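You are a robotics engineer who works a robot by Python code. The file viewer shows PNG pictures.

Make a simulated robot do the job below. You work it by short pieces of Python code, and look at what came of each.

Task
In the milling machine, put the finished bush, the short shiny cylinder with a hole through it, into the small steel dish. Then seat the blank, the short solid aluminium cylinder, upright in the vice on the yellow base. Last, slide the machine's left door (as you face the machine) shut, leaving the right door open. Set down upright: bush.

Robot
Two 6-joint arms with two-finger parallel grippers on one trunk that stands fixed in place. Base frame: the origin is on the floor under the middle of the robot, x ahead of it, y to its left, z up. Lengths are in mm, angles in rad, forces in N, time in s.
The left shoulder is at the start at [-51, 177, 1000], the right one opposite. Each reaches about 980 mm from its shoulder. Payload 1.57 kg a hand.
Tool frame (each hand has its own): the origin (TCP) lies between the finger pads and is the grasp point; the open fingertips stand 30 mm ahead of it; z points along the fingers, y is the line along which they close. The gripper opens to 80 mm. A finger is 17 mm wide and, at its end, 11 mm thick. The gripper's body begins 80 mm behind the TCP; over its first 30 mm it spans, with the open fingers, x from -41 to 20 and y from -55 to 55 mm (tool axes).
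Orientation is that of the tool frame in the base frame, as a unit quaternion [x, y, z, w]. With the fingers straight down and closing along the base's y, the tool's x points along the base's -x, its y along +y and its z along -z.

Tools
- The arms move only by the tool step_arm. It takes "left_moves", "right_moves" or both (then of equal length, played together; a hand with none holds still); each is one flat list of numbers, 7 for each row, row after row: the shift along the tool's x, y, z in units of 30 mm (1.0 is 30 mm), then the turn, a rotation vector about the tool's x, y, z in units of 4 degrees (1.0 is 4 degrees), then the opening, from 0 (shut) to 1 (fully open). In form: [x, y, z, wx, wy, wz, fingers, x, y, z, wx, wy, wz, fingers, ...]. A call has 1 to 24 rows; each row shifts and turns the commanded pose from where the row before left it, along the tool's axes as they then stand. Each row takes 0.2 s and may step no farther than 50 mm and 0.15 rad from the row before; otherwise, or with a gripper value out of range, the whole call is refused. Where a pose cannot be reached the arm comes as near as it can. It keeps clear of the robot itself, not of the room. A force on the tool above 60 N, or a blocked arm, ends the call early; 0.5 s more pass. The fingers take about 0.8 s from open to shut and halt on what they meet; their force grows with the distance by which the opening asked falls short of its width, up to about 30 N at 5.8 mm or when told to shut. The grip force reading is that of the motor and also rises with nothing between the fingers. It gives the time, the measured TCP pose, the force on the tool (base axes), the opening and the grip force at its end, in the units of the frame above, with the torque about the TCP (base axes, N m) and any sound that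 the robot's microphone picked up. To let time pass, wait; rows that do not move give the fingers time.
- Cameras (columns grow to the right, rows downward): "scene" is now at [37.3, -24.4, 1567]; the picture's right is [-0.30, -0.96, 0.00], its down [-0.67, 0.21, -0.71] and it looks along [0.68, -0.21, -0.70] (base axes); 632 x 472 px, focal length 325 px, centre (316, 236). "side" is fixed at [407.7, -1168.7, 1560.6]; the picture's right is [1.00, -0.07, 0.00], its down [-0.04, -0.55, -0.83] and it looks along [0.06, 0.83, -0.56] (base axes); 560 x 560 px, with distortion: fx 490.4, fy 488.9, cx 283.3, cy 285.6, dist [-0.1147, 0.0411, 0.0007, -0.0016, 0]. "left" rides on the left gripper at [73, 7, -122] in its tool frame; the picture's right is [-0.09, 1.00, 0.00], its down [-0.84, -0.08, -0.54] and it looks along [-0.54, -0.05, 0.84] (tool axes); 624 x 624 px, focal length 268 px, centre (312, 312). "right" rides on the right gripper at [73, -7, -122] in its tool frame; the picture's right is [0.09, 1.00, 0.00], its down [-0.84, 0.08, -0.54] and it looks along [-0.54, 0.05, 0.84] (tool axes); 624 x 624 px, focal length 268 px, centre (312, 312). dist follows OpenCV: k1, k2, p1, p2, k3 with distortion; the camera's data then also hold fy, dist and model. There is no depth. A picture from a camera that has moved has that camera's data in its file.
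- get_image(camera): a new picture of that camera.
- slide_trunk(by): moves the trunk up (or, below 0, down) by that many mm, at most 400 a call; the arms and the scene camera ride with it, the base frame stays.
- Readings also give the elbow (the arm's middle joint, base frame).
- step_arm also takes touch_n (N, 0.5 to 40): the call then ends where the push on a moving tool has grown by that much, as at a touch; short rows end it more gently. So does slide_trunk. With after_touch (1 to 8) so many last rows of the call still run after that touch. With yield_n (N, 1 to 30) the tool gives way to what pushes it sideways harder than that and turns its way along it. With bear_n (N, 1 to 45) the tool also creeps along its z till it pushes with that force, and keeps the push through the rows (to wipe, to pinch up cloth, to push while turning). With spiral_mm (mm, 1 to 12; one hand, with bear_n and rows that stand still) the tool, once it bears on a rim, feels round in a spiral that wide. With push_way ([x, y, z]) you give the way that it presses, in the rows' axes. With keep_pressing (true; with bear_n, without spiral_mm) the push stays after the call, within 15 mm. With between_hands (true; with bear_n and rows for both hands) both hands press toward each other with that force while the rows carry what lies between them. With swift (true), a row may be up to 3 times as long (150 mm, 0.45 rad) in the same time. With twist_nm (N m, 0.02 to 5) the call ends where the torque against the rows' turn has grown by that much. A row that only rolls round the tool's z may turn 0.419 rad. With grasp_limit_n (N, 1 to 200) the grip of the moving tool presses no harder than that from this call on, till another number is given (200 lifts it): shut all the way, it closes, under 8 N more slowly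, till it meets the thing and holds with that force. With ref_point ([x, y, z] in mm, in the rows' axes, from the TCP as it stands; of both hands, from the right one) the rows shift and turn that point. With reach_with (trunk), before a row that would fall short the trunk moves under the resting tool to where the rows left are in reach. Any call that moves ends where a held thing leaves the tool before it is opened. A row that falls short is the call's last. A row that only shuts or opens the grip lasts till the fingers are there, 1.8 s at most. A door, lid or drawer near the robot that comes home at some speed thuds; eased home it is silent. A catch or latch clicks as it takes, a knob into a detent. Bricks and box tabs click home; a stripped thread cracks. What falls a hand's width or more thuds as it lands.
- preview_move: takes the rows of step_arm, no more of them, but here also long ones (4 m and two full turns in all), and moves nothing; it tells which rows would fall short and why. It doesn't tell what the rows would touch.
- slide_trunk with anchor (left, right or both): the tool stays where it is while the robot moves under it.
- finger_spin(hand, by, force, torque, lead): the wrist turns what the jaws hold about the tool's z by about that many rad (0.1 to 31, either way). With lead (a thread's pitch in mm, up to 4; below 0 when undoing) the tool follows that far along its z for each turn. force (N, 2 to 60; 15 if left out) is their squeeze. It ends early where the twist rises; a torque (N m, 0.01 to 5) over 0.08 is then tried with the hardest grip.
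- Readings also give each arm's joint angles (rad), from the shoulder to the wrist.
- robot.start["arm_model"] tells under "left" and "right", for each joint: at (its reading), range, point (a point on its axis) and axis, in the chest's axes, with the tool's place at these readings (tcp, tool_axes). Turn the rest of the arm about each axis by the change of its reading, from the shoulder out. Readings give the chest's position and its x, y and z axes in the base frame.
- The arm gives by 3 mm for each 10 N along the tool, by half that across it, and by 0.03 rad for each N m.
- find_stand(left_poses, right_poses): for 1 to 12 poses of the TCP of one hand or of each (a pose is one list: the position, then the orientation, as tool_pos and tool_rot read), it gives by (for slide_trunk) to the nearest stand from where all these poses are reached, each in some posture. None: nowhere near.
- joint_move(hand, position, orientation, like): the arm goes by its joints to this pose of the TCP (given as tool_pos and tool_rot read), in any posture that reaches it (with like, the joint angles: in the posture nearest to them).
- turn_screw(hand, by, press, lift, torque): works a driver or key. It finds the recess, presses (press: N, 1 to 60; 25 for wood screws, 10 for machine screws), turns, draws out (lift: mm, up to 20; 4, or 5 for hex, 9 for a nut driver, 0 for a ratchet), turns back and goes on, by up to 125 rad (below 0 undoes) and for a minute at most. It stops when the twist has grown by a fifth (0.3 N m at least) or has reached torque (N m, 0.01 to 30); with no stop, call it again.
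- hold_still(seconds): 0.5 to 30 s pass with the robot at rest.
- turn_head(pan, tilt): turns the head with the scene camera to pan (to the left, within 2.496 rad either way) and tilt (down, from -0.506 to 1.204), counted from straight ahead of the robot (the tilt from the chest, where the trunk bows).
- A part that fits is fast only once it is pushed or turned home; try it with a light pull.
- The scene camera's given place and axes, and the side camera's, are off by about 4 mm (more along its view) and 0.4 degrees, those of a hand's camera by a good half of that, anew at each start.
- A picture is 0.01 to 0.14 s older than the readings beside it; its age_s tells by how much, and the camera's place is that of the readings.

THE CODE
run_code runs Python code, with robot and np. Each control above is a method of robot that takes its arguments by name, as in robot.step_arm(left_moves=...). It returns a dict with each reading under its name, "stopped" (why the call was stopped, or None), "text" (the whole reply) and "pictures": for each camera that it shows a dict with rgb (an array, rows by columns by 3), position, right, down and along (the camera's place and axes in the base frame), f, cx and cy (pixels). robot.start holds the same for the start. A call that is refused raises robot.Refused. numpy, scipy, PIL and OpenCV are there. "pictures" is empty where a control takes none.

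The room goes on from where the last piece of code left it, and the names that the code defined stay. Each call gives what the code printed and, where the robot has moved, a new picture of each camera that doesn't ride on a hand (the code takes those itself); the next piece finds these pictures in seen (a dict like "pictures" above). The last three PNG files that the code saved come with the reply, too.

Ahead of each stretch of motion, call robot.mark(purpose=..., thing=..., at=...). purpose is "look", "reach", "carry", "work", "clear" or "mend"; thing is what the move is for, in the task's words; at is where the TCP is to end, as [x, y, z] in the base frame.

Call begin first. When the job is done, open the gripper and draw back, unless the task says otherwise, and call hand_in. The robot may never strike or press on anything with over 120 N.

Request:
begin()

```text
The code runs in /workdir/runs/start0.
time: 0.0
left_tool_pos: [286.1, -12.3, 1342.4]
left_tool_rot: [0.0, 1.0, 0.0, -0.001]
left_contact_force: [0.8, 0.2, -0.5]
left_wrist_torque: [-0.02, -0.03, -0.05]
left_finger_gap: 80.3
left_finger_force: 0.0
left_joint angles: [-0.635, 0.127, 0.0, 0.593, -0.08, 1.461, 0.639]
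left_elbow: [28.6, 148.3, 1334.6]
right_tool_pos: [345.7, -376.9, 1284.2]
right_tool_rot: [0.0, 1.0, 0.0, 0.0]
right_contact_force: [0.1, 0.5, 0.4]
right_wrist_torque: [0.01, 0.03, -0.02]
right_finger_gap: 79.8
right_finger_force: 0.1
right_joint angles: [0.553, 0.136, 0.0, 0.833, 0.072, 1.456, -0.557]
right_elbow: [33.5, -202.2, 1331.8]
trunk travel left (down, up): [-282.0, 46.0]
chest position: [-81.3, -0.2, 1004.1]
chest axes: [[0.9908, 0.0, -0.1353], [0.0, 1.0, 0.0], [0.1353, 0.0, 0.9908]]
head pan, tilt: [-0.3, 0.782]
at 0 s; pictures: scene, side
```

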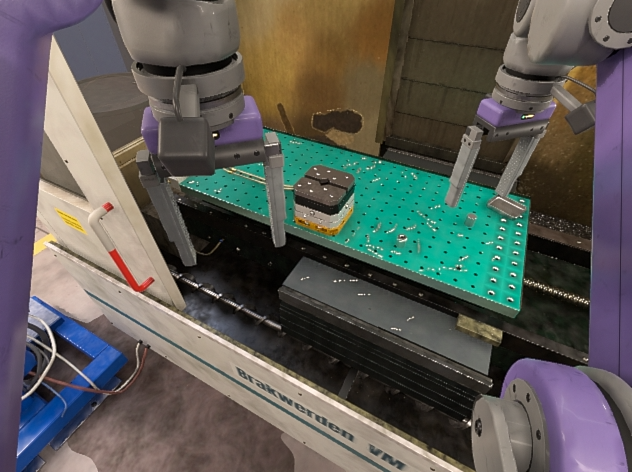

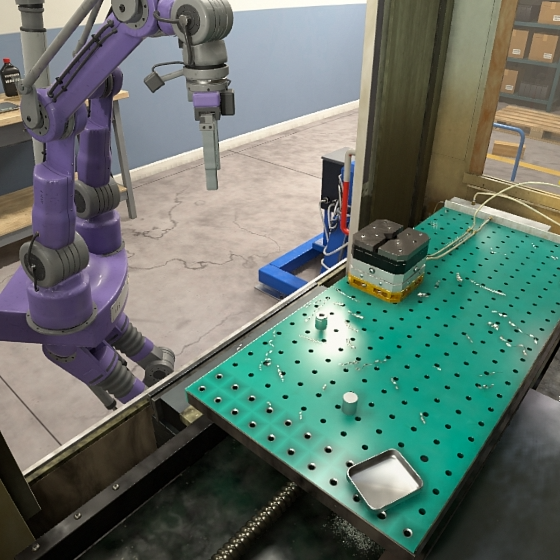

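```python
import numpy as np, cv2, json
from PIL import Image
print(robot.start.keys())
print(robot.start['arm_model'])
print(robot.start['text'])
P={}
for c in ['scene','side','left','right']:
    r=robot.get_image(camera=c)
    p=r['pictures'][c]; P[c]=p
    print(c,{k:v for k,v in p.items() if k!='rgb'})
    Image.fromarray(p['rgb']).save(f'{c}0.png')
def crop(p,box,s,name):
    im=Image.fromarray(p['rgb']).crop(box); im=im.resize((im.width*s,im.height*s),Image.BICUBIC); im.save(name)
crop(P['scene'],(0,0,632,472),2,'a.png')
crop(P['left'],(0,0,624,624),2,'b.png')
crop(P['right'],(0,0,624,624),2,'c.png')
```

```text
dict_keys(['stopped', 'text', 'time', 'left_tool_pos', 'left_tool_rot', 'left_contact_force', 'left_wrist_torque', 'left_finger_gap', 'left_finger_force', 'left_joint angles', 'left_elbow', 'right_tool_pos', 'right_tool_rot', 'right_contact_force', 'right_wrist_torque', 'right_finger_gap', 'right_finger_force', 'right_joint angles', 'right_elbow', 'trunk travel left (down, up)', 'chest position', 'chest axes', 'head pan, tilt', 'pictures', 'arm_model'])
{'left': {'at': [-0.63478, 0.12654, 0.0, 0.59254, -0.08063, 1.46154, 0.63914], 'range': [[-2.25147, 2.25147], [-0.90757, 1.46608], [0.0, 0.0], [0.48869, 2.9147], [-2.86234, 2.86234], [-2.00713, 2.00713], [-3.00197, 3.00197]], 'point': [[30.0, 176.6, -161.9], [30.0, 176.6, 0.0], [40.5, 168.9, 102.1], [64.9, 150.9, 340.5], [207.4, 46.0, 603.2], [287.9, -13.3, 603.2], [296.7, -13.4, 538.8]], 'axis': [[0.0, 0.0, 1.0], [0.0, 0.0, 0.0], [0.0, 0.0, 0.0], [0.0, 0.0, 0.0], [-0.8052, 0.593, 0.0], [0.591, 0.8026, 0.0806], [-0.1353, 0.0002, 0.9908]], 'slides': [False, False, False, False, False, False, False], 'tcp': [317.7, -13.4, 385.3], 'tool_axes': [[-0.9908, 0.0, -0.1353], [0.0, 1.0, -0.0002], [0.1353, -0.0002, -0.9908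]]}, 'right': {'at': [0.55327, 0.13683, 0.0, 0.83339, 0.07173, 1.45508, -0.55746], 'range': [[-2.25147, 2.25147], [-0.90757, 1.46608], [0.0, 0.0], [0.48869, 2.9147], [-2.86234, 2.86234], [-2.00713, 2.00713], [-3.00197, 3.00197]], 'point': [[30.0, -176.6, -161.9], [30.0, -176.6, 0.0], [41.9, -183.9, 102.0], [69.8, -201.2, 340.0], [269.3, -324.4, 553.0], [354.4, -376.9, 553.0], [363.2, -376.9, 488.6]], 'axis': [[0.0, 0.0, -1.0], [0.0, 0.0, 0.0], [0.0, 0.0, 0.0], [0.0, 0.0, 0.0], [0.8508, -0.5255, 0.0], [0.5241, 0.8486, 0.0717], [0.1357, -0.0001, -0.9908]], 'slides': [False, False, False, False, False, False, False], 'tcp': [384.3, -376.9, 335.0], 'tool_axes': [[-0.9908, 0.0, -0.1357], [0.0, 1.0, -0.0001], [0.1357, -0.0001, -0.9908]]}}
time: 0.0
left_tool_pos: [286.1, -12.3, 1342.4]
left_tool_rot: [0.0, 1.0, 0.0, -0.001]
left_contact_force: [0.8, 0.2, -0.5]
left_wrist_torque: [-0.02, -0.03, -0.05]
left_finger_gap: 80.3
left_finger_force: 0.0
left_joint angles: [-0.635, 0.127, 0.0, 0.593, -0.08, 1.461, 0.639]
left_elbow: [28.6, 148.3, 1334.6]
right_tool_pos: [345.7, -376.9, 1284.2]
right_tool_rot: [0.0, 1.0, 0.0, 0.0]
right_contact_force: [0.1, 0.5, 0.4]
right_wrist_torque: [0.01, 0.03, -0.02]
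right_finger_gap: 79.8
right_finger_force: 0.1
right_joint angles: [0.553, 0.136, 0.0, 0.833, 0.072, 1.456, -0.557]
right_elbow: [33.5, -202.2, 1331.8]
trunk travel left (down, up): [-282.0, 46.0]
chest position: [-81.3, -0.2, 1004.1]
chest axes: [[0.9908, 0.0, -0.1353], [0.0, 1.0, 0.0], [0.1353, 0.0, 0.9908]]
head pan, tilt: [-0.3, 0.782]
scene {'position': array([  37.3,  -24.4, 1567. ]), 'right': array([-0.2962, -0.9551,  0.    ]), 'down': array([-0.6729,  0.2086, -0.7097]), 'along': array([ 0.6779, -0.2102, -0.7045]), 'f': 324.8, 'cx': 316.0, 'cy': 236.0, 'age_s': 0.035}
side {'position': array([  407.7, -1168.7,  1560.6]), 'right': array([ 0.9975, -0.0704,  0.    ]), 'down': array([-0.0391, -0.5546, -0.8312]), 'along': array([ 0.0585,  0.8291, -0.556 ]), 'f': 490.4, 'cx': 283.3, 'cy': 285.6, 'fy': 488.9, 'dist': array([-0.1147,  0.0411,  0.0007, -0.0016,  0.    ]), 'model': 'radial', 'age_s': 0.017}
left {'position': array([ 214.2,   -5.3, 1464.4]), 'right': array([9.180e-02, 9.957e-01, 9.000e-04]), 'down': array([ 0.837 , -0.0776,  0.5417]), 'along': array([ 0.5395, -0.049 , -0.8405]), 'f': 268.1, 'cx': 312.0, 'cy': 312.0, 'age_s': 0.023}
right {'position': array([ 272.8, -385.3, 1406. ]), 'right': array([-9.110e-02,  9.959e-01,  3.000e-04]), 'down': array([0.8369, 0.0764, 0.5421]), 'along': array([ 0.5399,  0.0495, -0.8403]), 'f': 268.1, 'cx': 312.0, 'cy': 312.0, 'age_s': 0.049}
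at 0 s; pictures: a.png, b.png, c.png
```

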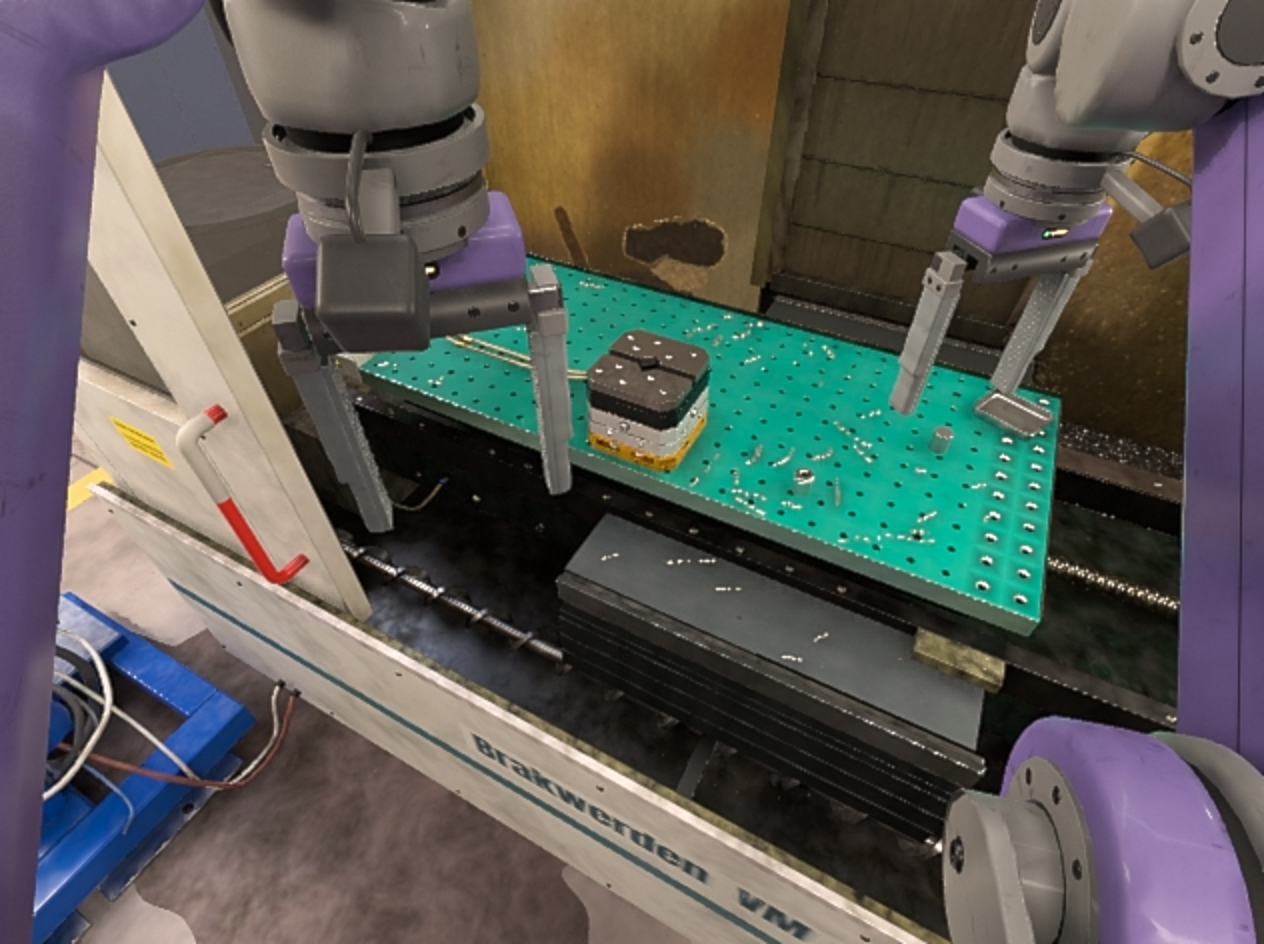

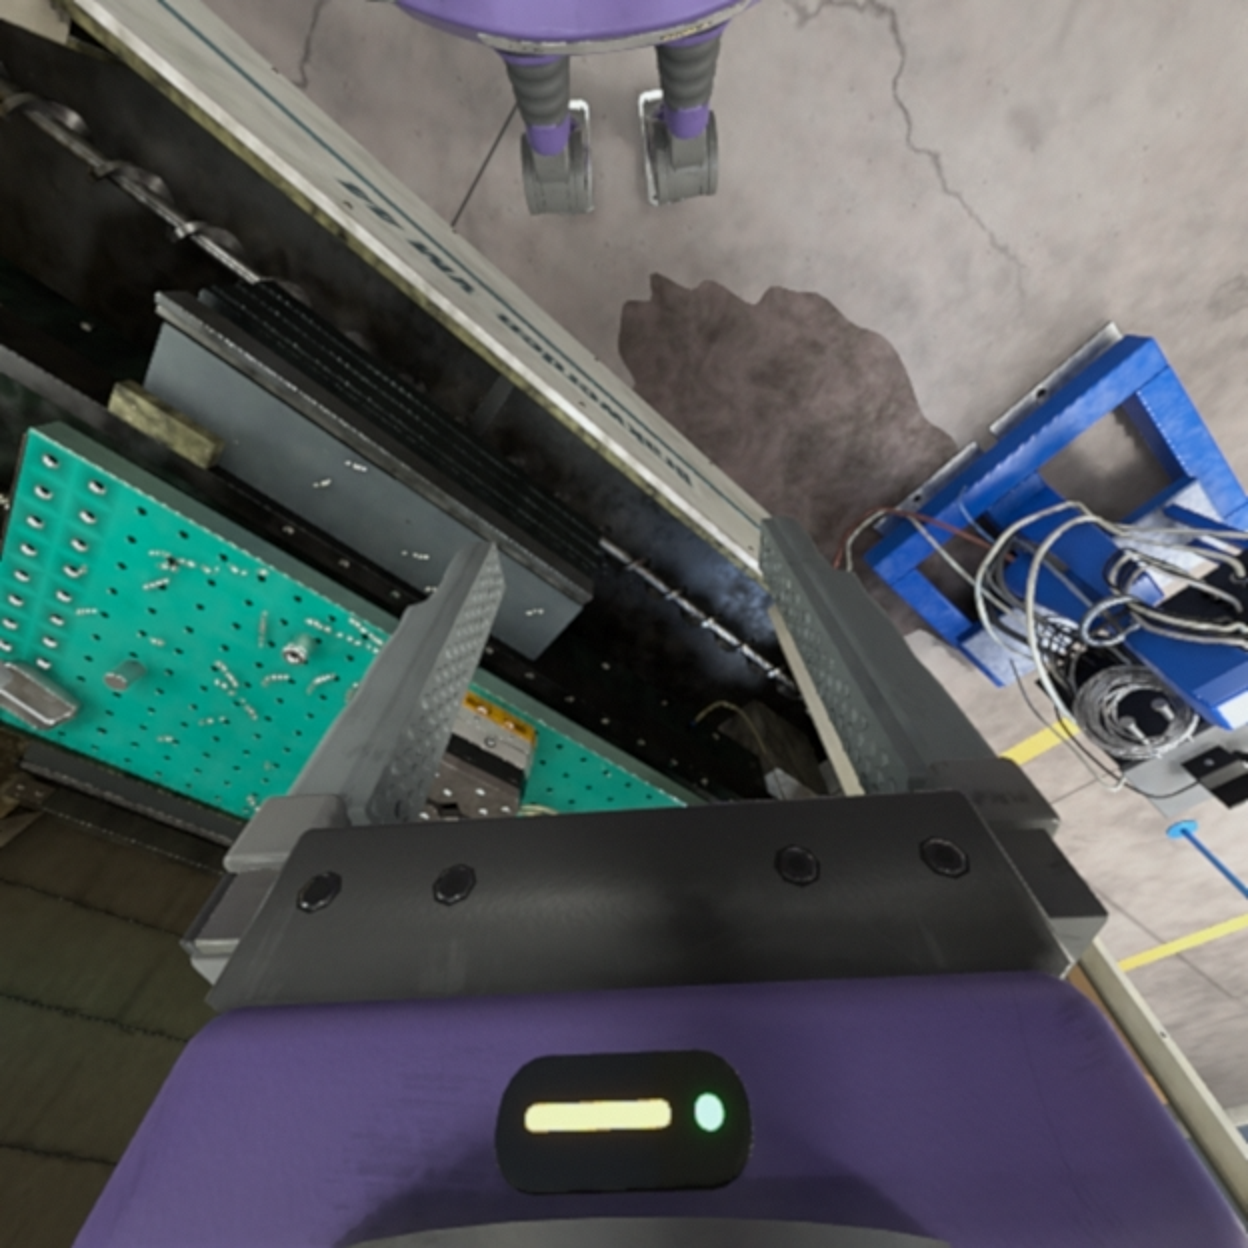

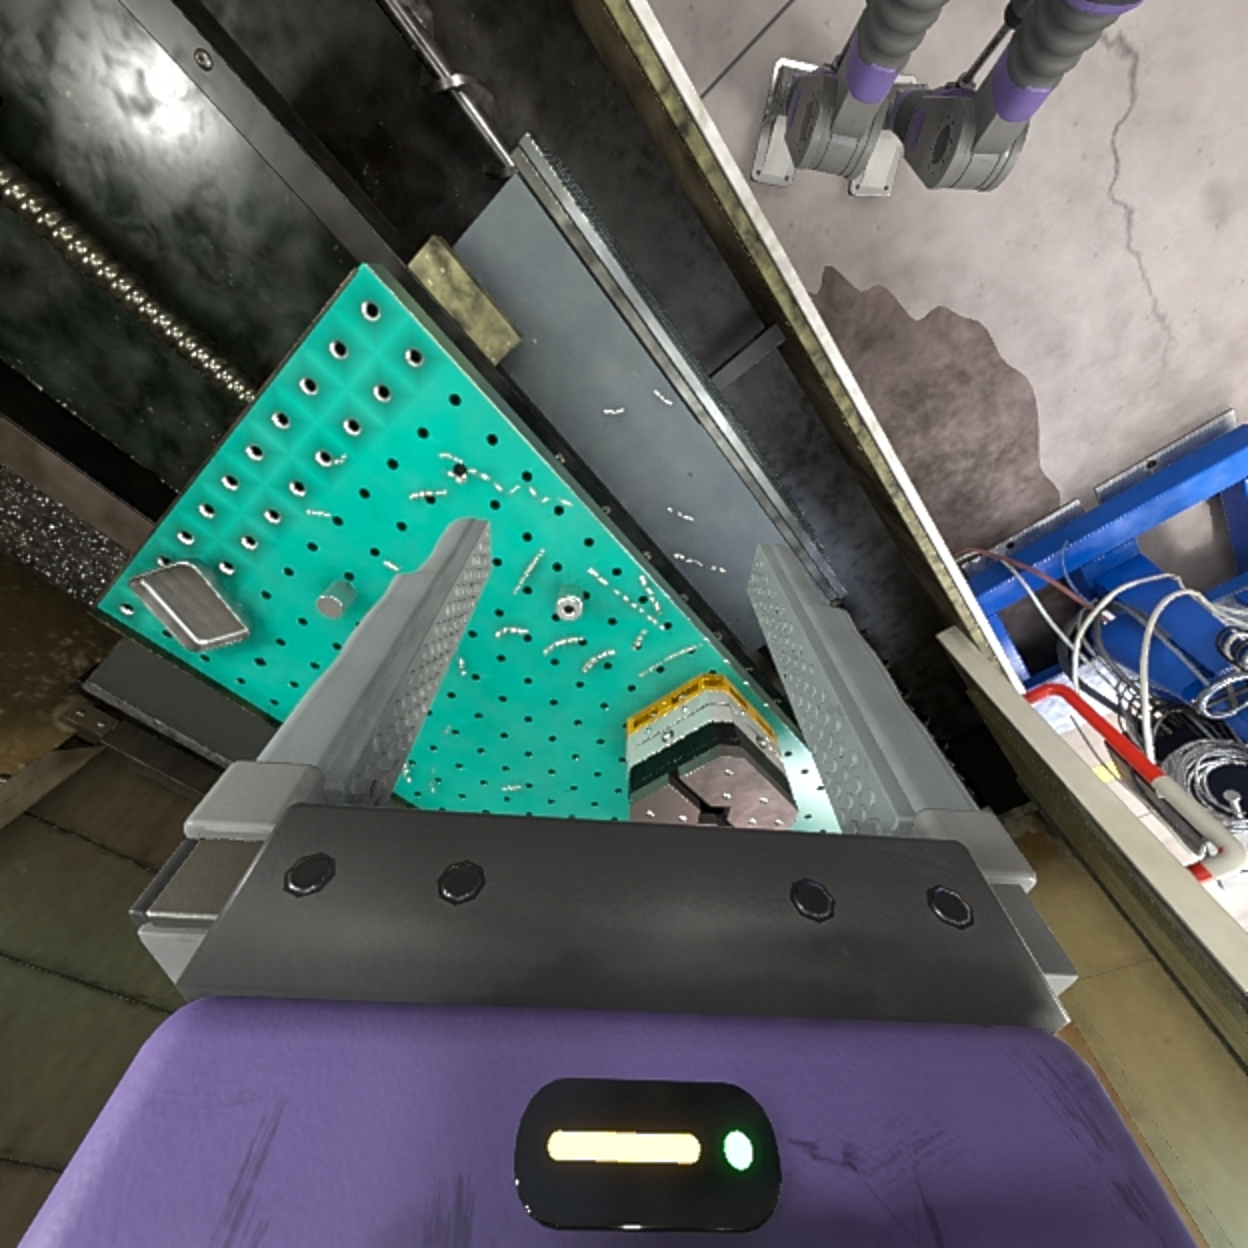

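```python
from PIL import ImageDraw
def crop(p,box,s,name,grid=20):
    im=Image.fromarray(p['rgb']).crop(box); im=im.resize((im.width*s,im.height*s),Image.BICUBIC)
    if grid:
        d=ImageDraw.Draw(im)
        for u in range((box[0]//grid+1)*grid,box[2],grid):
            x=(u-box[0])*s; d.line([(x,0),(x,10)],fill=(255,255,0)); d.text((x+2,10),str(u),fill=(255,255,0))
        for v in range((box[1]//grid+1)*grid,box[3],grid):
            y=(v-box[1])*s; d.line([(0,y),(10,y)],fill=(255,255,0)); d.text((12,y-5),str(v),fill=(255,255,0))
    im.save(name)
crop(P['side'],(280,200,460,540),4,'a.png')
crop(P['scene'],(280,150,540,280),5,'b.png')
crop(P['right'],(50,250,420,430),4,'c.png')
```

```text
at 0 s; pictures: a.png, b.png, c.png
```

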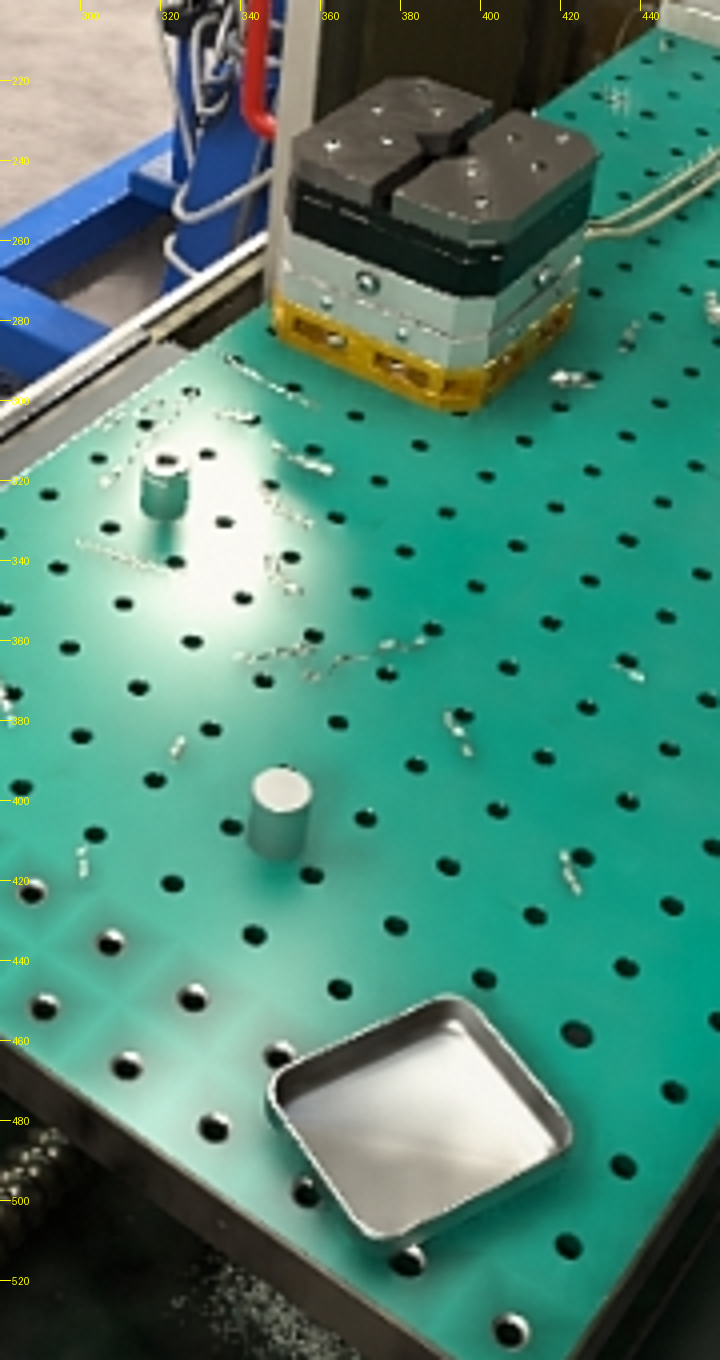

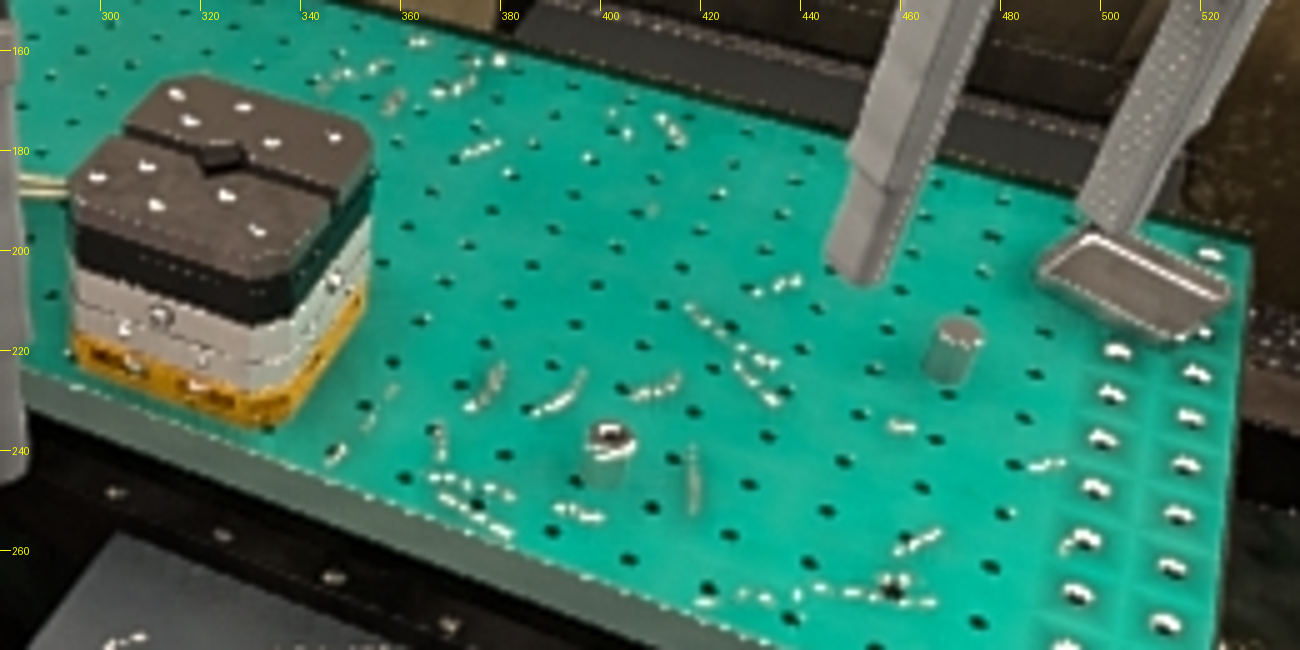

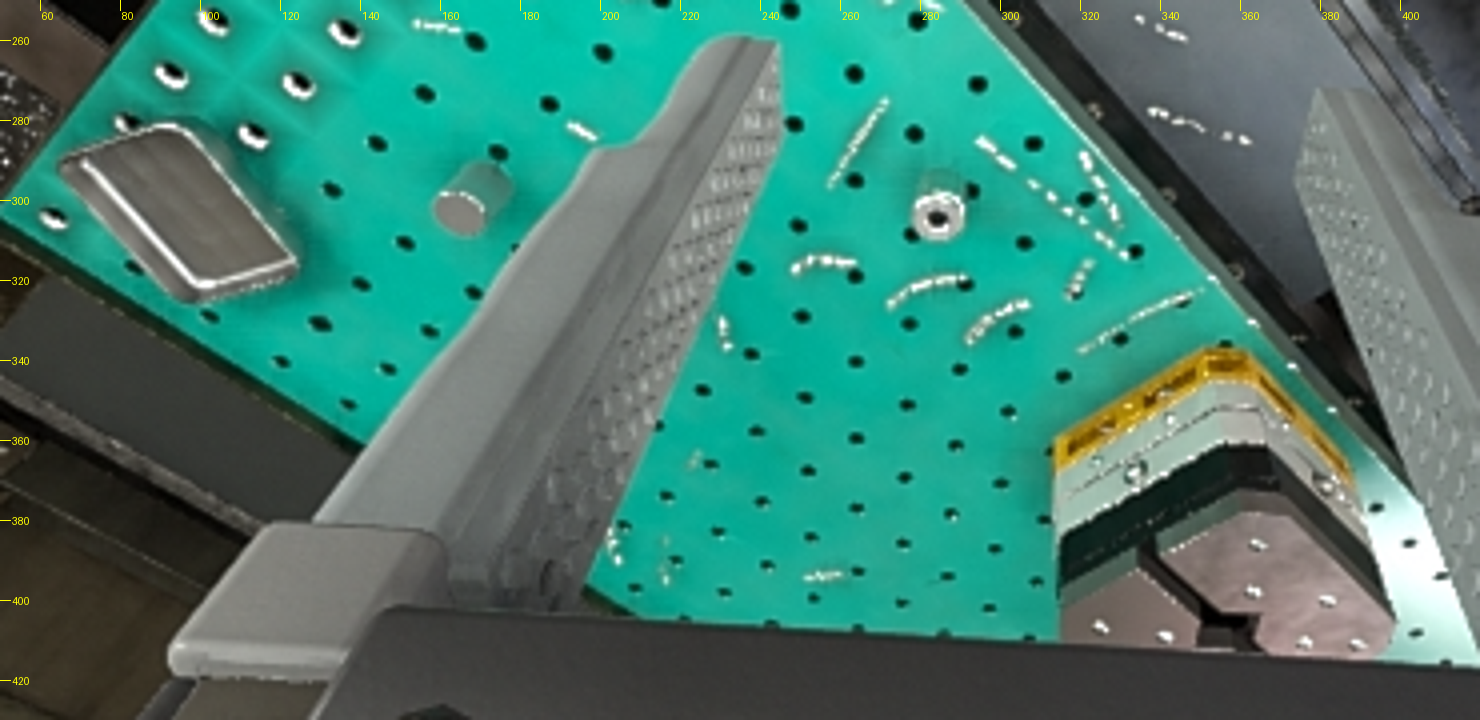

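```python
from scipy.spatial.transform import Rotation as Rot
from scipy.optimize import least_squares
np.set_printoptions(precision=3,suppress=True,linewidth=160)
def ray(p,u,v):
    if 'dist' in p:
        K=np.array([[p['f'],0,p['cx']],[0,p['fy'],p['cy']],[0,0,1]])
        x,y=cv2.undistortPoints(np.array([[[u,v]]],float),K,np.array(p['dist']))[0,0]
    else:
        x=(u-p['cx'])/p['f']; y=(v-p['cy'])/p['f']
    d=p['right']*x+p['down']*y+p['along']
    return np.array(p['position'],float),d/np.linalg.norm(d)
def proj(p,X):
    X=np.atleast_2d(np.array(X,float))-p['position']
    z=X@p['along']; x=X@p['right']/z; y=X@p['down']/z
    fy=p.get('fy',p['f'])
    if 'dist' in p:
        k1,k2,p1,p2,k3=p['dist']; r2=x*x+y*y; k=1+k1*r2+k2*r2**2+k3*r2**3
        x,y=x*k+2*p1*x*y+p2*(r2+2*x*x), y*k+p1*(r2+2*y*y)+2*p2*x*y
    return np.squeeze(np.stack([p['cx']+p['f']*x,p['cy']+fy*y],-1))
def tri(obs):
    A=np.zeros((3,3));b=np.zeros(3);rs=[]
    for p,u,v in obs:
        o,d=ray(p,u,v);M=np.eye(3)-np.outer(d,d);A+=M;b+=M@o;rs.append((o,M))
    X=np.linalg.solve(A,b)
    return X,[round(float(np.linalg.norm(M@(X-o))),1) for o,M in rs]
def onz(p,u,v,z):
    o,d=ray(p,u,v);return o+d*(z-o[2])/d[2]
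S,D,L,R=P['scene'],P['side'],P['left'],P['right']
sd=lambda x,y:(D,280+x/4,200+y/4); sc=lambda x,y:(S,280+x/5,150+y/5); rt=lambda x,y:(R,50+x/4,250+y/4)
print('bush top',tri([sd(166,460),sc(610,436),rt(938,217),(L,295/2,655/2)]))
print('blank top',tri([sd(281,789),sc(961,331),rt(460,212),(L,116/2,682/2)]))
print('vice',tri([sd(442,141),sc(221,158),rt(1227,632)]))
print('dish c1',tri([sd(452,996),sc(1036,270),rt(298,270)]))
print('dish c2',tri([sd(571,1137),sc(1095,228),rt(190,302)]))
print('dish c3',tri([sd(382,1240),sc(1232,290),rt(57,163)]))
print('dish c4',tri([sd(268,1090),sc(1180,338),rt(180,123)]))
print('table corner',tri([(D,186,389),(S,519.5,310),(R,182,132),(L,15,214)]))
print('table corner far',tri([(D,414,552),(S,530.5,199),(R,48.5,303)]))
print('hole',tri([(D,203,388.5),(S,510,299.5),(R,185.5,155.5),(L,25.5,230)]))
crop(P['side'],(300,100,420,280),6,'a.png')
crop(P['scene'],(20,150,220,330),6,'b.png')
crop(P['right'],(440,280,624,520),5,'c.png')
```

```text
bush top (array([ 536.201, -409.933,  976.176]), [2.0, 0.7, 2.9, 3.1])
blank top (array([ 552.316, -631.484,  977.997]), [1.7, 1.6, 2.3, 2.8])
vice (array([ 704.661, -255.682, 1067.606]), [1.1, 1.7, 2.2])
dish c1 (array([ 600.659, -726.024,  964.131]), [1.2, 3.6, 2.9])
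dish c2 (array([ 626.986, -788.113,  962.39 ]), [2.2, 4.5, 2.6])
dish c3 (array([ 551.584, -821.719,  963.865]), [3.1, 3.3, 1.7])
dish c4 (array([ 524.787, -760.067,  963.855]), [2.1, 2.6, 0.6])
table corner (array([ 280.884, -566.476,  948.94 ]), [3.0, 1.9, 2.6, 2.9])
table corner far (array([ 590.651, -876.967,  952.752]), [2.7, 2.2, 0.5])
hole (array([ 310.06 , -566.577,  948.543]), [2.9, 1.9, 2.4, 2.3])
at 0 s; pictures: a.png, b.png, c.png
```

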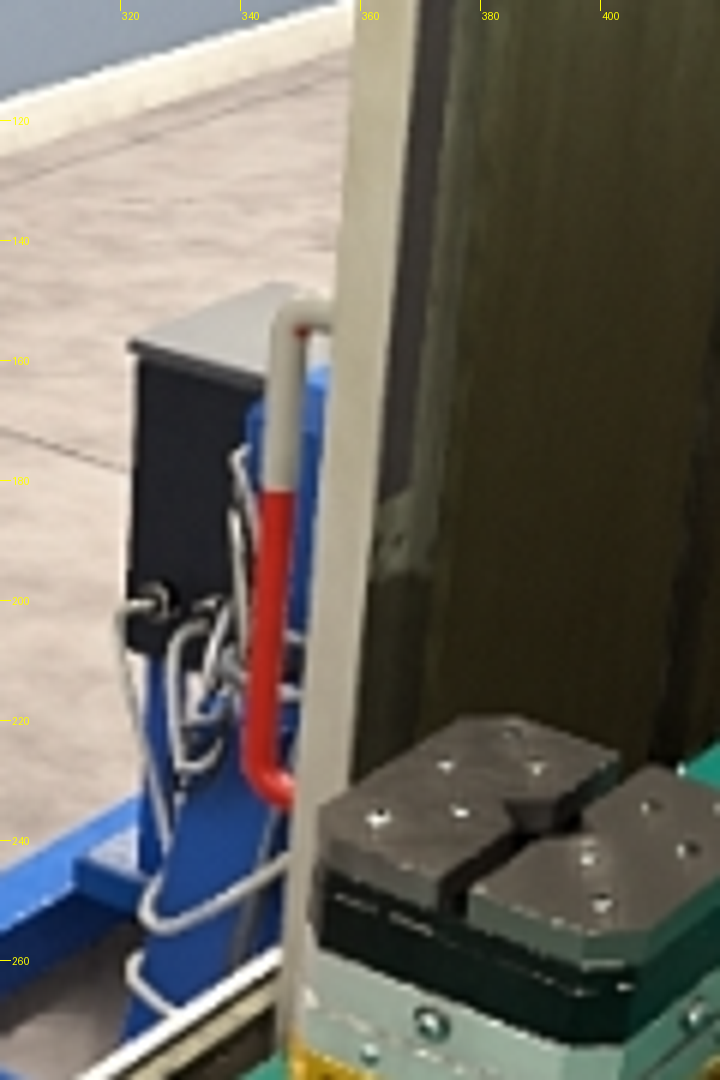

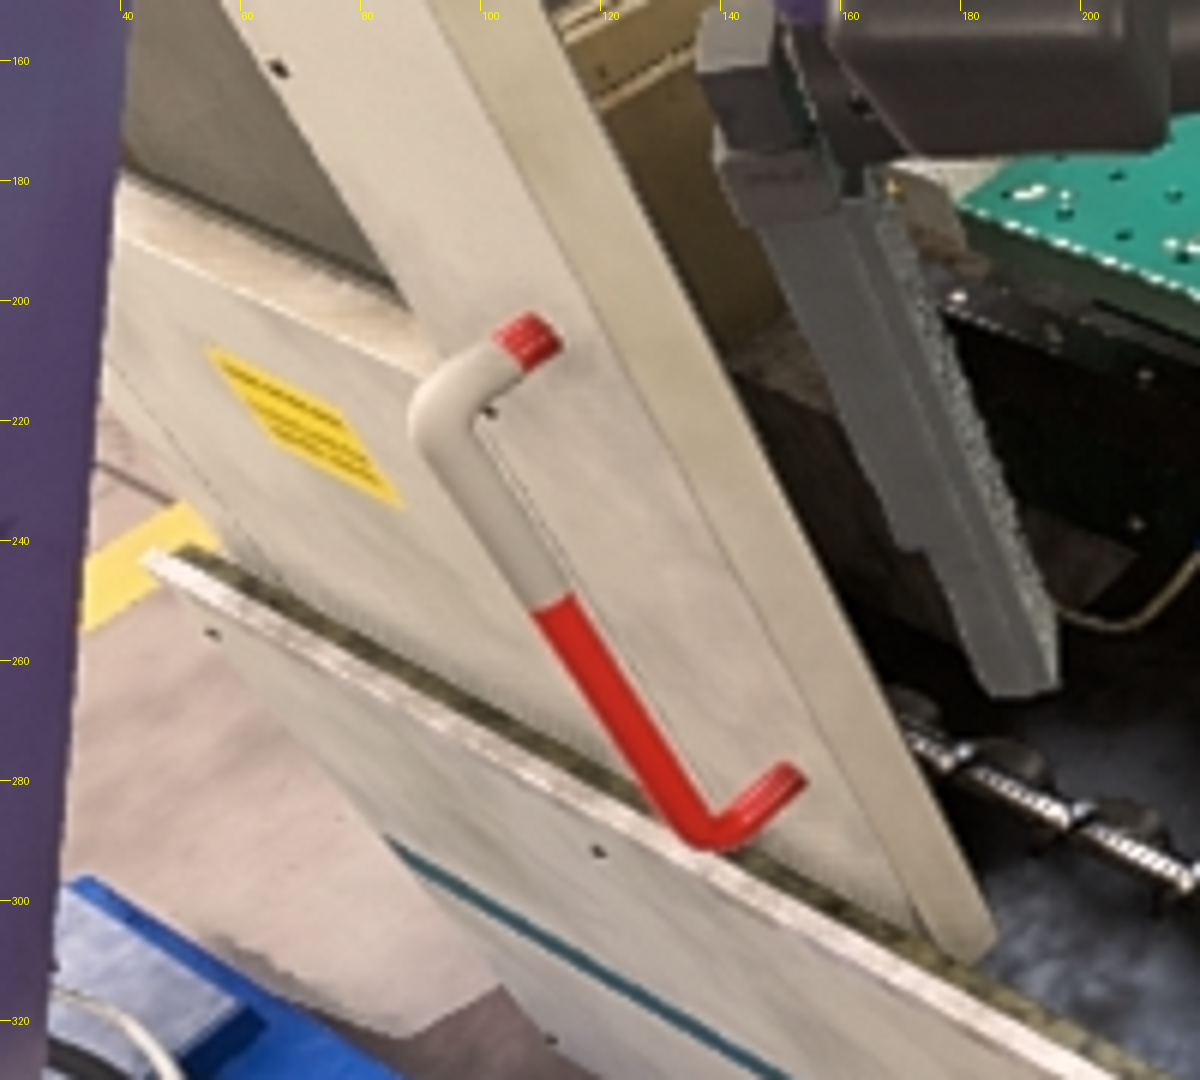

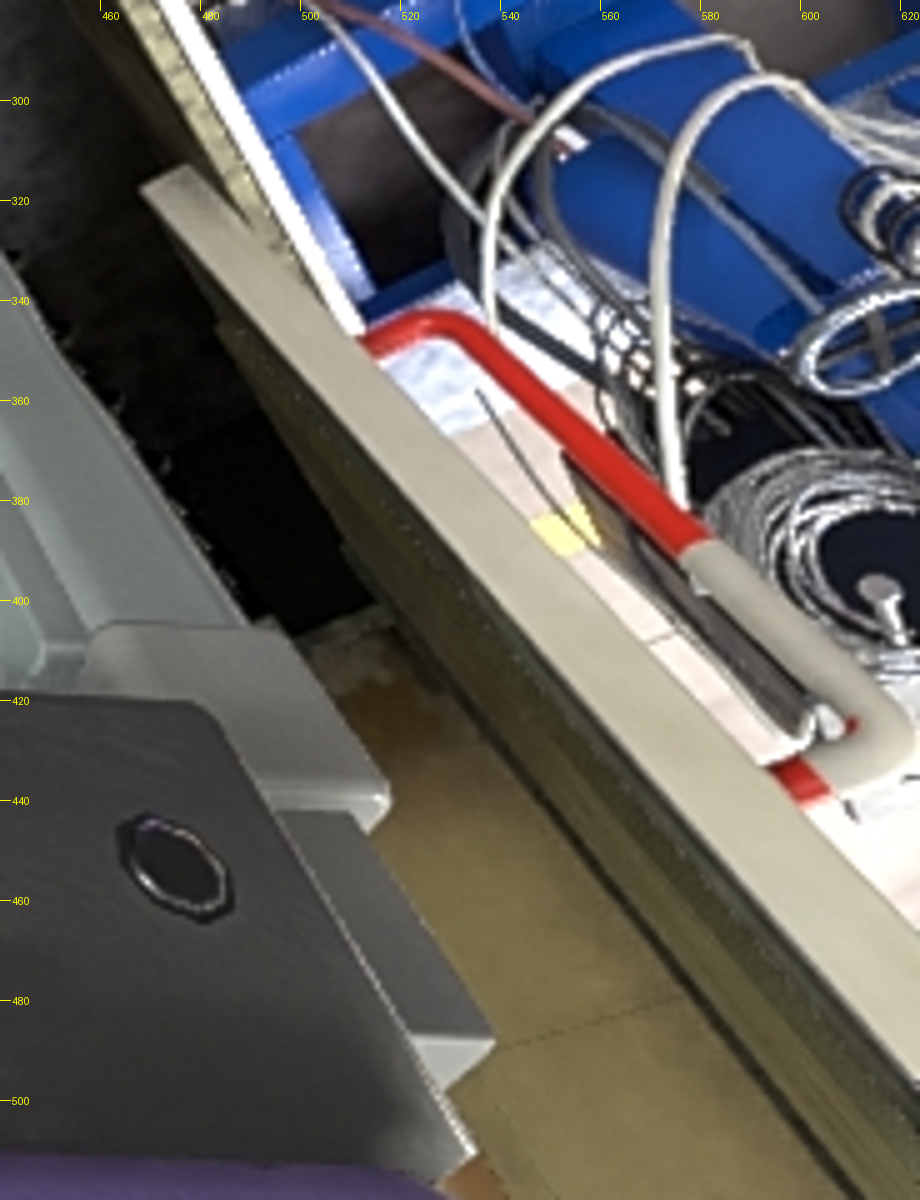

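```python
sd=lambda x,y:(D,300+x/6,100+y/6); sc=lambda x,y:(S,20+x/6,150+y/6); rt=lambda x,y:(R,440+x/5,280+y/5)
Hm,e=tri([sd(279,490),sc(555,603),rt(697,550)]);print('handle red/white',Hm,e)
print('handle low bend',tri([sd(259,783),sc(712,835),rt(437,322)]))
print('handle top bend',tri([sd(291,316),sc(440,410),rt(888,745)]))
print('handle top root',tri([sc(545,328),rt(785,788)]))
print('handle low root',tri([sc(795,773),rt(365,350)]))
print('door bottom outer',tri([sc(953,975),rt(187,165)]))
print('door bottom inner',tri([sc(997,942),rt(140,190)]))
# table edge direction
a=onz(S,519.5,310,949); b=onz(S,180,184.5,949); print(a,b,np.degrees(np.arctan2(*(b-a)[1::-1])))
for z in (760,780,800,820):
    print(z,[onz(S,*uv,z) for uv in [(44,243),(420,472)]],[onz(R,*uv,z) for uv in [(325,0),(510,344)]],[onz(D,*uv,z) for uv in [(23,472),(345,259)]])
crop(P['side'],(0,0,560,560),2,'a.png')
```

```text
handle red/white [715.36  298.124 969.167] [1.1, 1.0, 1.6]
handle low bend (array([719.186, 296.574, 795.252]), [4.4, 4.2, 4.1])
handle top bend (array([ 717.547,  295.633, 1069.83 ]), [4.0, 3.4, 2.7])
handle top root (array([ 746.261,  260.678, 1077.947]), [3.4, 3.4])
handle low root (array([748.366, 263.014, 794.844]), [2.4, 2.4])
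door bottom outer (array([730.222, 236.246, 624.63 ]), [3.2, 3.2])
door bottom inner (array([754.507, 215.534, 617.251]), [0.0, 0.0])
[ 279.173 -567.407  949.   ] [985.872 139.131 949.   ] 44.99347388256941
760 [array([1059.171,  641.714,  760.   ]), array([  99.555, -265.442,  760.   ])] [array([  80.269, -381.4  ,  760.   ]), array([749.785, 276.319, 760.   ])] [array([ -51.949, -583.962,  760.   ]), array([700.092, 164.696, 760.   ])]
780 [array([1033.846,  625.205,  780.   ]), array([  98.012, -259.468,  780.   ])] [array([  86.23 , -381.521,  780.   ]), array([735.018, 255.836, 780.   ])] [array([ -40.467, -598.57 ,  780.   ]), array([692.788, 131.386, 780.   ])]
800 [array([1008.521,  608.697,  800.   ]), array([  96.469, -253.495,  800.   ])] [array([  92.19 , -381.642,  800.   ]), array([720.251, 235.352, 800.   ])] [array([ -28.984, -613.177,  800.   ]), array([685.484,  98.077, 800.   ])]
820 [array([983.195, 592.188, 820.   ]), array([  94.926, -247.521,  820.   ])] [array([  98.151, -381.763,  820.   ]), array([705.483, 214.868, 820.   ])] [array([ -17.502, -627.785,  820.   ]), array([678.179,  64.767, 820.   ])]
at 0 s; pictures: a.png
```

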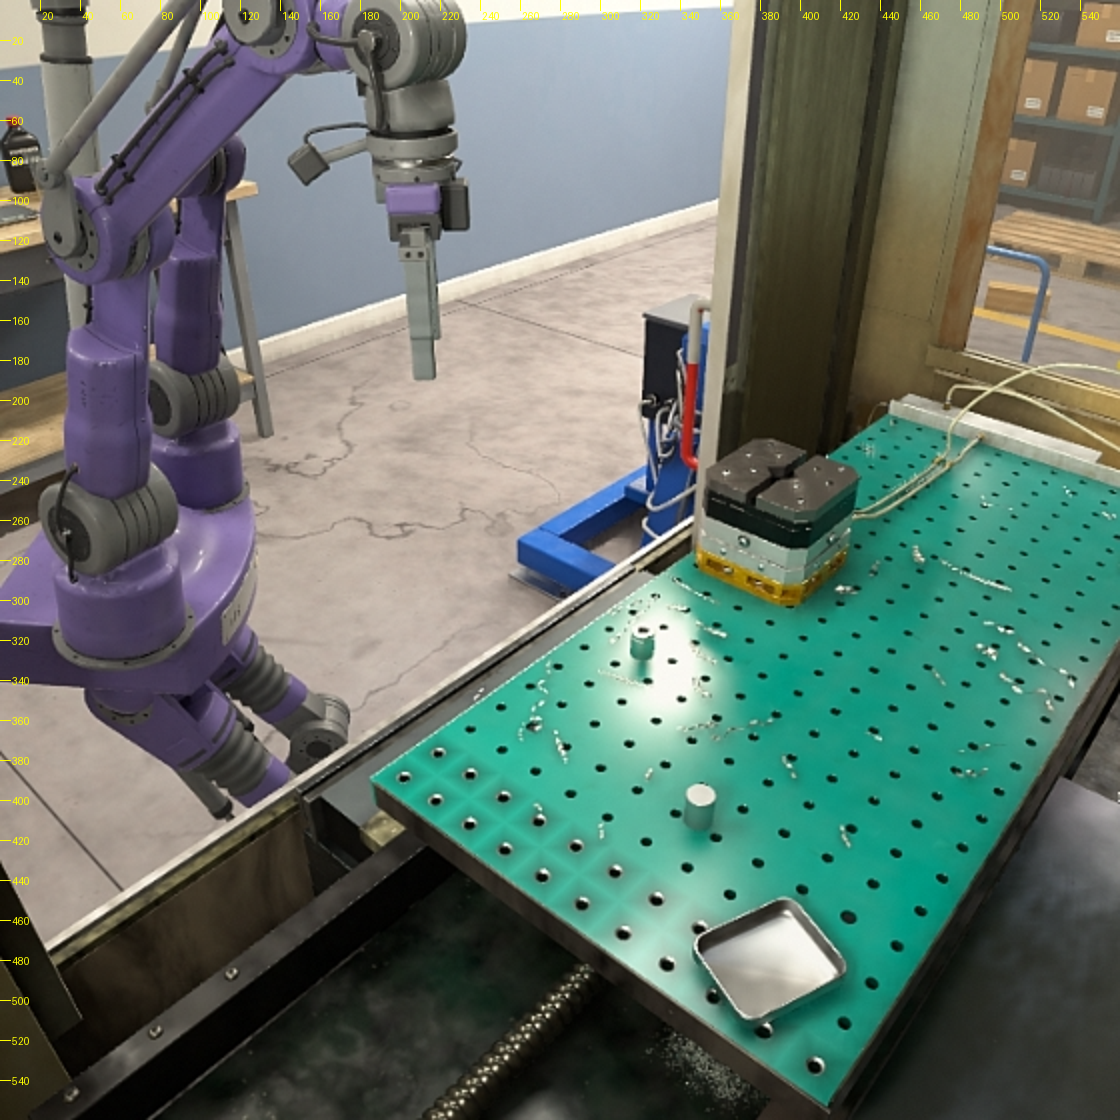

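```python
s2=np.sqrt(.5)
U=np.array([s2,s2,0]);W=np.array([s2,-s2,0]);Z=np.array([0,0,1.])
uw=lambda X:np.array([X@U,X@W,X[2]])
xy=lambda u,w,z:u*U+w*W+z*Z
for z in (600,620,640,660):
    print(z,[uw(onz(S,*uv,z)) for uv in [(44,243),(420,472)]],[uw(onz(R,*uv,z)) for uv in [(325,0),(510,344)]],[uw(onz(D,*uv,z)) for uv in [(23,472),(345,259),(41,510),(24,520)]])
def ori(yaw,tilt=0):
    # fingers down; yaw of the tool about base z ; tilt: fingers lean toward the heading
    return Rot.from_euler('z',yaw,degrees=True)*Rot.from_euler('y',-tilt,degrees=True)*Rot.from_quat([0,1,0,0])
def pose(p,r): return [float(v) for v in p]+[float(v) for v in r.as_quat()]
for nm,p in [('bush',[536,-410,985]),('blank',[552,-631,990]),('dish',[576,-774,987]),('dishup',[576,-774,1050]),('vice',[705,-256,1095]),('viceup',[705,-256,1160])]:
    for yaw in (0,-45,-90,45):
        r=robot.find_stand(right_poses=[pose(p,ori(yaw))])
        print(nm,yaw,r['text'])
```

```text
600 [array([1439.353,  345.062,  600.   ]), array([-142.365,  300.612,  600.   ])] [array([-245.968,  292.048,  600.   ]), array([924.975, 302.455, 600.   ])] [array([-431.981,  228.602,  600.   ]), array([841.247, 231.472, 600.   ]), array([-449.932,  350.442,  600.   ]), array([-486.568,  345.565,  600.   ])]
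620 [array([1409.773,  338.828,  620.   ]), array([-139.232,  295.297,  620.   ])] [array([-241.839,  296.348,  620.   ]), array([900.048, 306.497, 620.   ])] [array([-434.19 ,  247.051,  620.   ]), array([812.528, 249.861, 620.   ]), array([-451.767,  366.353,  620.   ]), array([-487.641,  361.578,  620.   ])]
640 [array([1380.192,  332.593,  640.   ]), array([-136.099,  289.982,  640.   ])] [array([-237.709,  300.648,  640.   ]), array([875.122, 310.539, 640.   ])] [array([-436.4  ,  265.499,  640.   ]), array([783.81, 268.25, 640.  ]), array([-453.603,  382.265,  640.   ]), array([-488.714,  377.592,  640.   ])]
660 [array([1350.611,  326.359,  660.   ]), array([-132.966,  284.667,  660.   ])] [array([-233.58 ,  304.949,  660.   ]), array([850.196, 314.581, 660.   ])] [array([-438.61 ,  283.948,  660.   ]), array([755.091, 286.638, 660.   ]), array([-455.439,  398.177,  660.   ]), array([-489.788,  393.605,  660.   ])]
bush 0 by: 0.0
bush -45 by: 0.0
bush -90 by: 0.0
bush 45 by: 0.0
blank 0 by: None
blank -45 by: None
blank -90 by: None
blank 45 by: None
dish 0 by: None
dish -45 by: None
dish -90 by: None
dish 45 by: None
dishup 0 by: None
dishup -45 by: None
dishup -90 by: None
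dishup 45 by: None
vice 0 by: None
vice -45 by: None
vice -90 by: None
vice 45 by: None
viceup 0 by: None
viceup -45 by: None
viceup -90 by: None
viceup 45 by: None
at 0 s; pictures: scene, side
```

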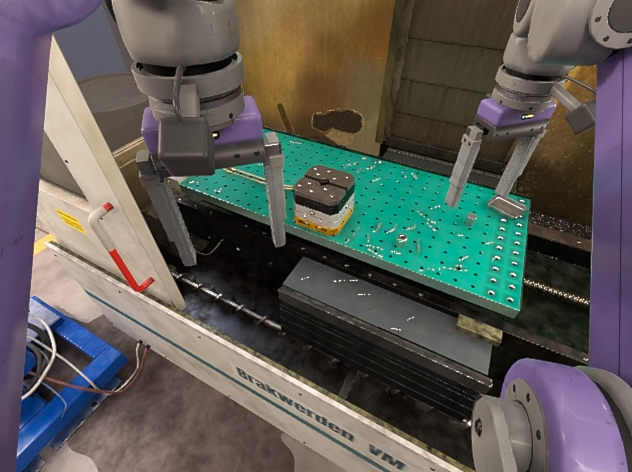

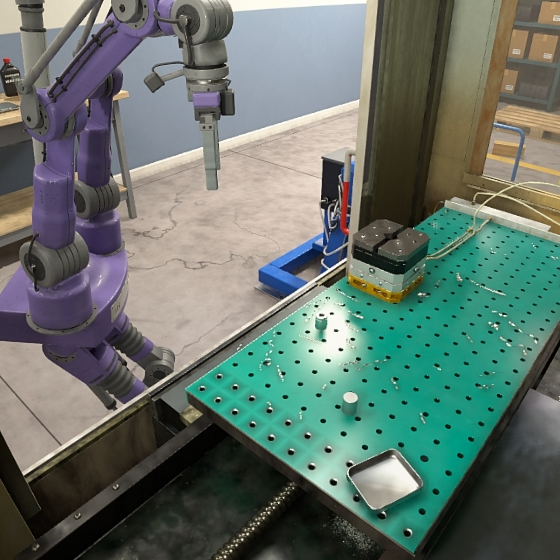

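```python
from scipy import ndimage as ndi
def holes(p,amin=2,amax=400,k=15):
    im=p['rgb'].astype(float); g=im[...,1]
    bg=np.stack([cv2.medianBlur(p['rgb'][...,i].copy(),k) for i in range(3)],-1).astype(float)
    green=(bg[...,1]>bg[...,0]+35)&(bg[...,1]>100)&(bg[...,1]>bg[...,2])
    dk=(bg[...,1]-g)/np.maximum(bg[...,1],1)
    m=(dk>0.25)&green
    lab,n=ndi.label(m); out=[]
    for i,sl in enumerate(ndi.find_objects(lab)):
        y0,y1,x0,x1=sl[0].start-2,sl[0].stop+2,sl[1].start-2,sl[1].stop+2
        if y0<0 or x0<0 or y1>g.shape[0] or x1>g.shape[1]: continue
        mm=lab[y0:y1,x0:x1]==i+1; a=mm.sum()
        if a<amin or a>amax: continue
        md=ndi.binary_dilation(mm,iterations=2)
        if not green[y0:y1,x0:x1][md].all(): continue
        if (im[y0:y1,x0:x1,0]-bg[y0:y1,x0:x1,0])[md].max()>45: continue
        if dk[y0:y1,x0:x1][mm].max()<0.4: continue
        w=np.clip(dk[y0:y1,x0:x1]-0.08,0,0.6)*ndi.binary_dilation(mm)
        yy,xx=np.mgrid[y0:y1,x0:x1]
        out.append(((w*xx).sum()/w.sum()+.5,(w*yy).sum()/w.sum()+.5,a))
    return np.array(out)
import matplotlib
```

```text
Traceback (most recent call last):
  File "code6", line 22, in <module>
    import matplotlib
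ModuleNotFoundError: No module named 'matplotlib'
at 0 s; pictures: none, as the robot has not moved
```

```python
HH={c:holes(P[c]) for c in P}
for c in HH:
    X=np.array([uw(onz(P[c],u,v,949)) for u,v,a in HH[c]])
    print(c,len(X))
    if c in('right','side'):
        X=X[X[:,0]<100]; print(X[np.lexsort((X[:,1],np.round(X[:,0]/40+.5)))][:,:2].round(0).tolist())
```

```text
scene 67
side 148
[[-141.0, 1019.0], [-100.0, 619.0], [-100.0, 659.0], [-100.0, 699.0], [-100.0, 739.0], [-100.0, 819.0], [-100.0, 859.0], [-101.0, 899.0], [-101.0, 1019.0], [-60.0, 739.0], [-60.0, 779.0], [-61.0, 819.0], [-61.0, 859.0], [-61.0, 899.0], [-61.0, 939.0], [-61.0, 979.0], [-61.0, 1019.0], [-20.0, 659.0], [-21.0, 700.0], [-21.0, 739.0], [-21.0, 779.0], [-21.0, 899.0], [-21.0, 939.0], [-21.0, 979.0], [19.0, 620.0], [19.0, 660.0], [19.0, 779.0], [19.0, 819.0], [19.0, 899.0], [19.0, 979.0], [60.0, 620.0], [59.0, 780.0], [59.0, 819.0], [58.0, 979.0], [99.0, 620.0], [99.0, 780.0], [98.0, 859.0], [98.0, 939.0], [98.0, 1019.0]]
left 41
right 46
[[-103.0, 621.0], [-103.0, 661.0], [-103.0, 702.0], [-103.0, 742.0], [-103.0, 822.0], [-63.0, 621.0], [-63.0, 742.0], [-63.0, 782.0], [-63.0, 822.0], [-63.0, 942.0], [-23.0, 621.0], [-23.0, 661.0], [-23.0, 942.0], [-23.0, 1021.0], [17.0, 661.0], [57.0, 621.0], [57.0, 661.0], [57.0, 741.0], [57.0, 781.0], [97.0, 621.0], [97.0, 781.0], [97.0, 821.0], [97.0, 861.0]]
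at 0 s; pictures: none, as the robot has not moved
```

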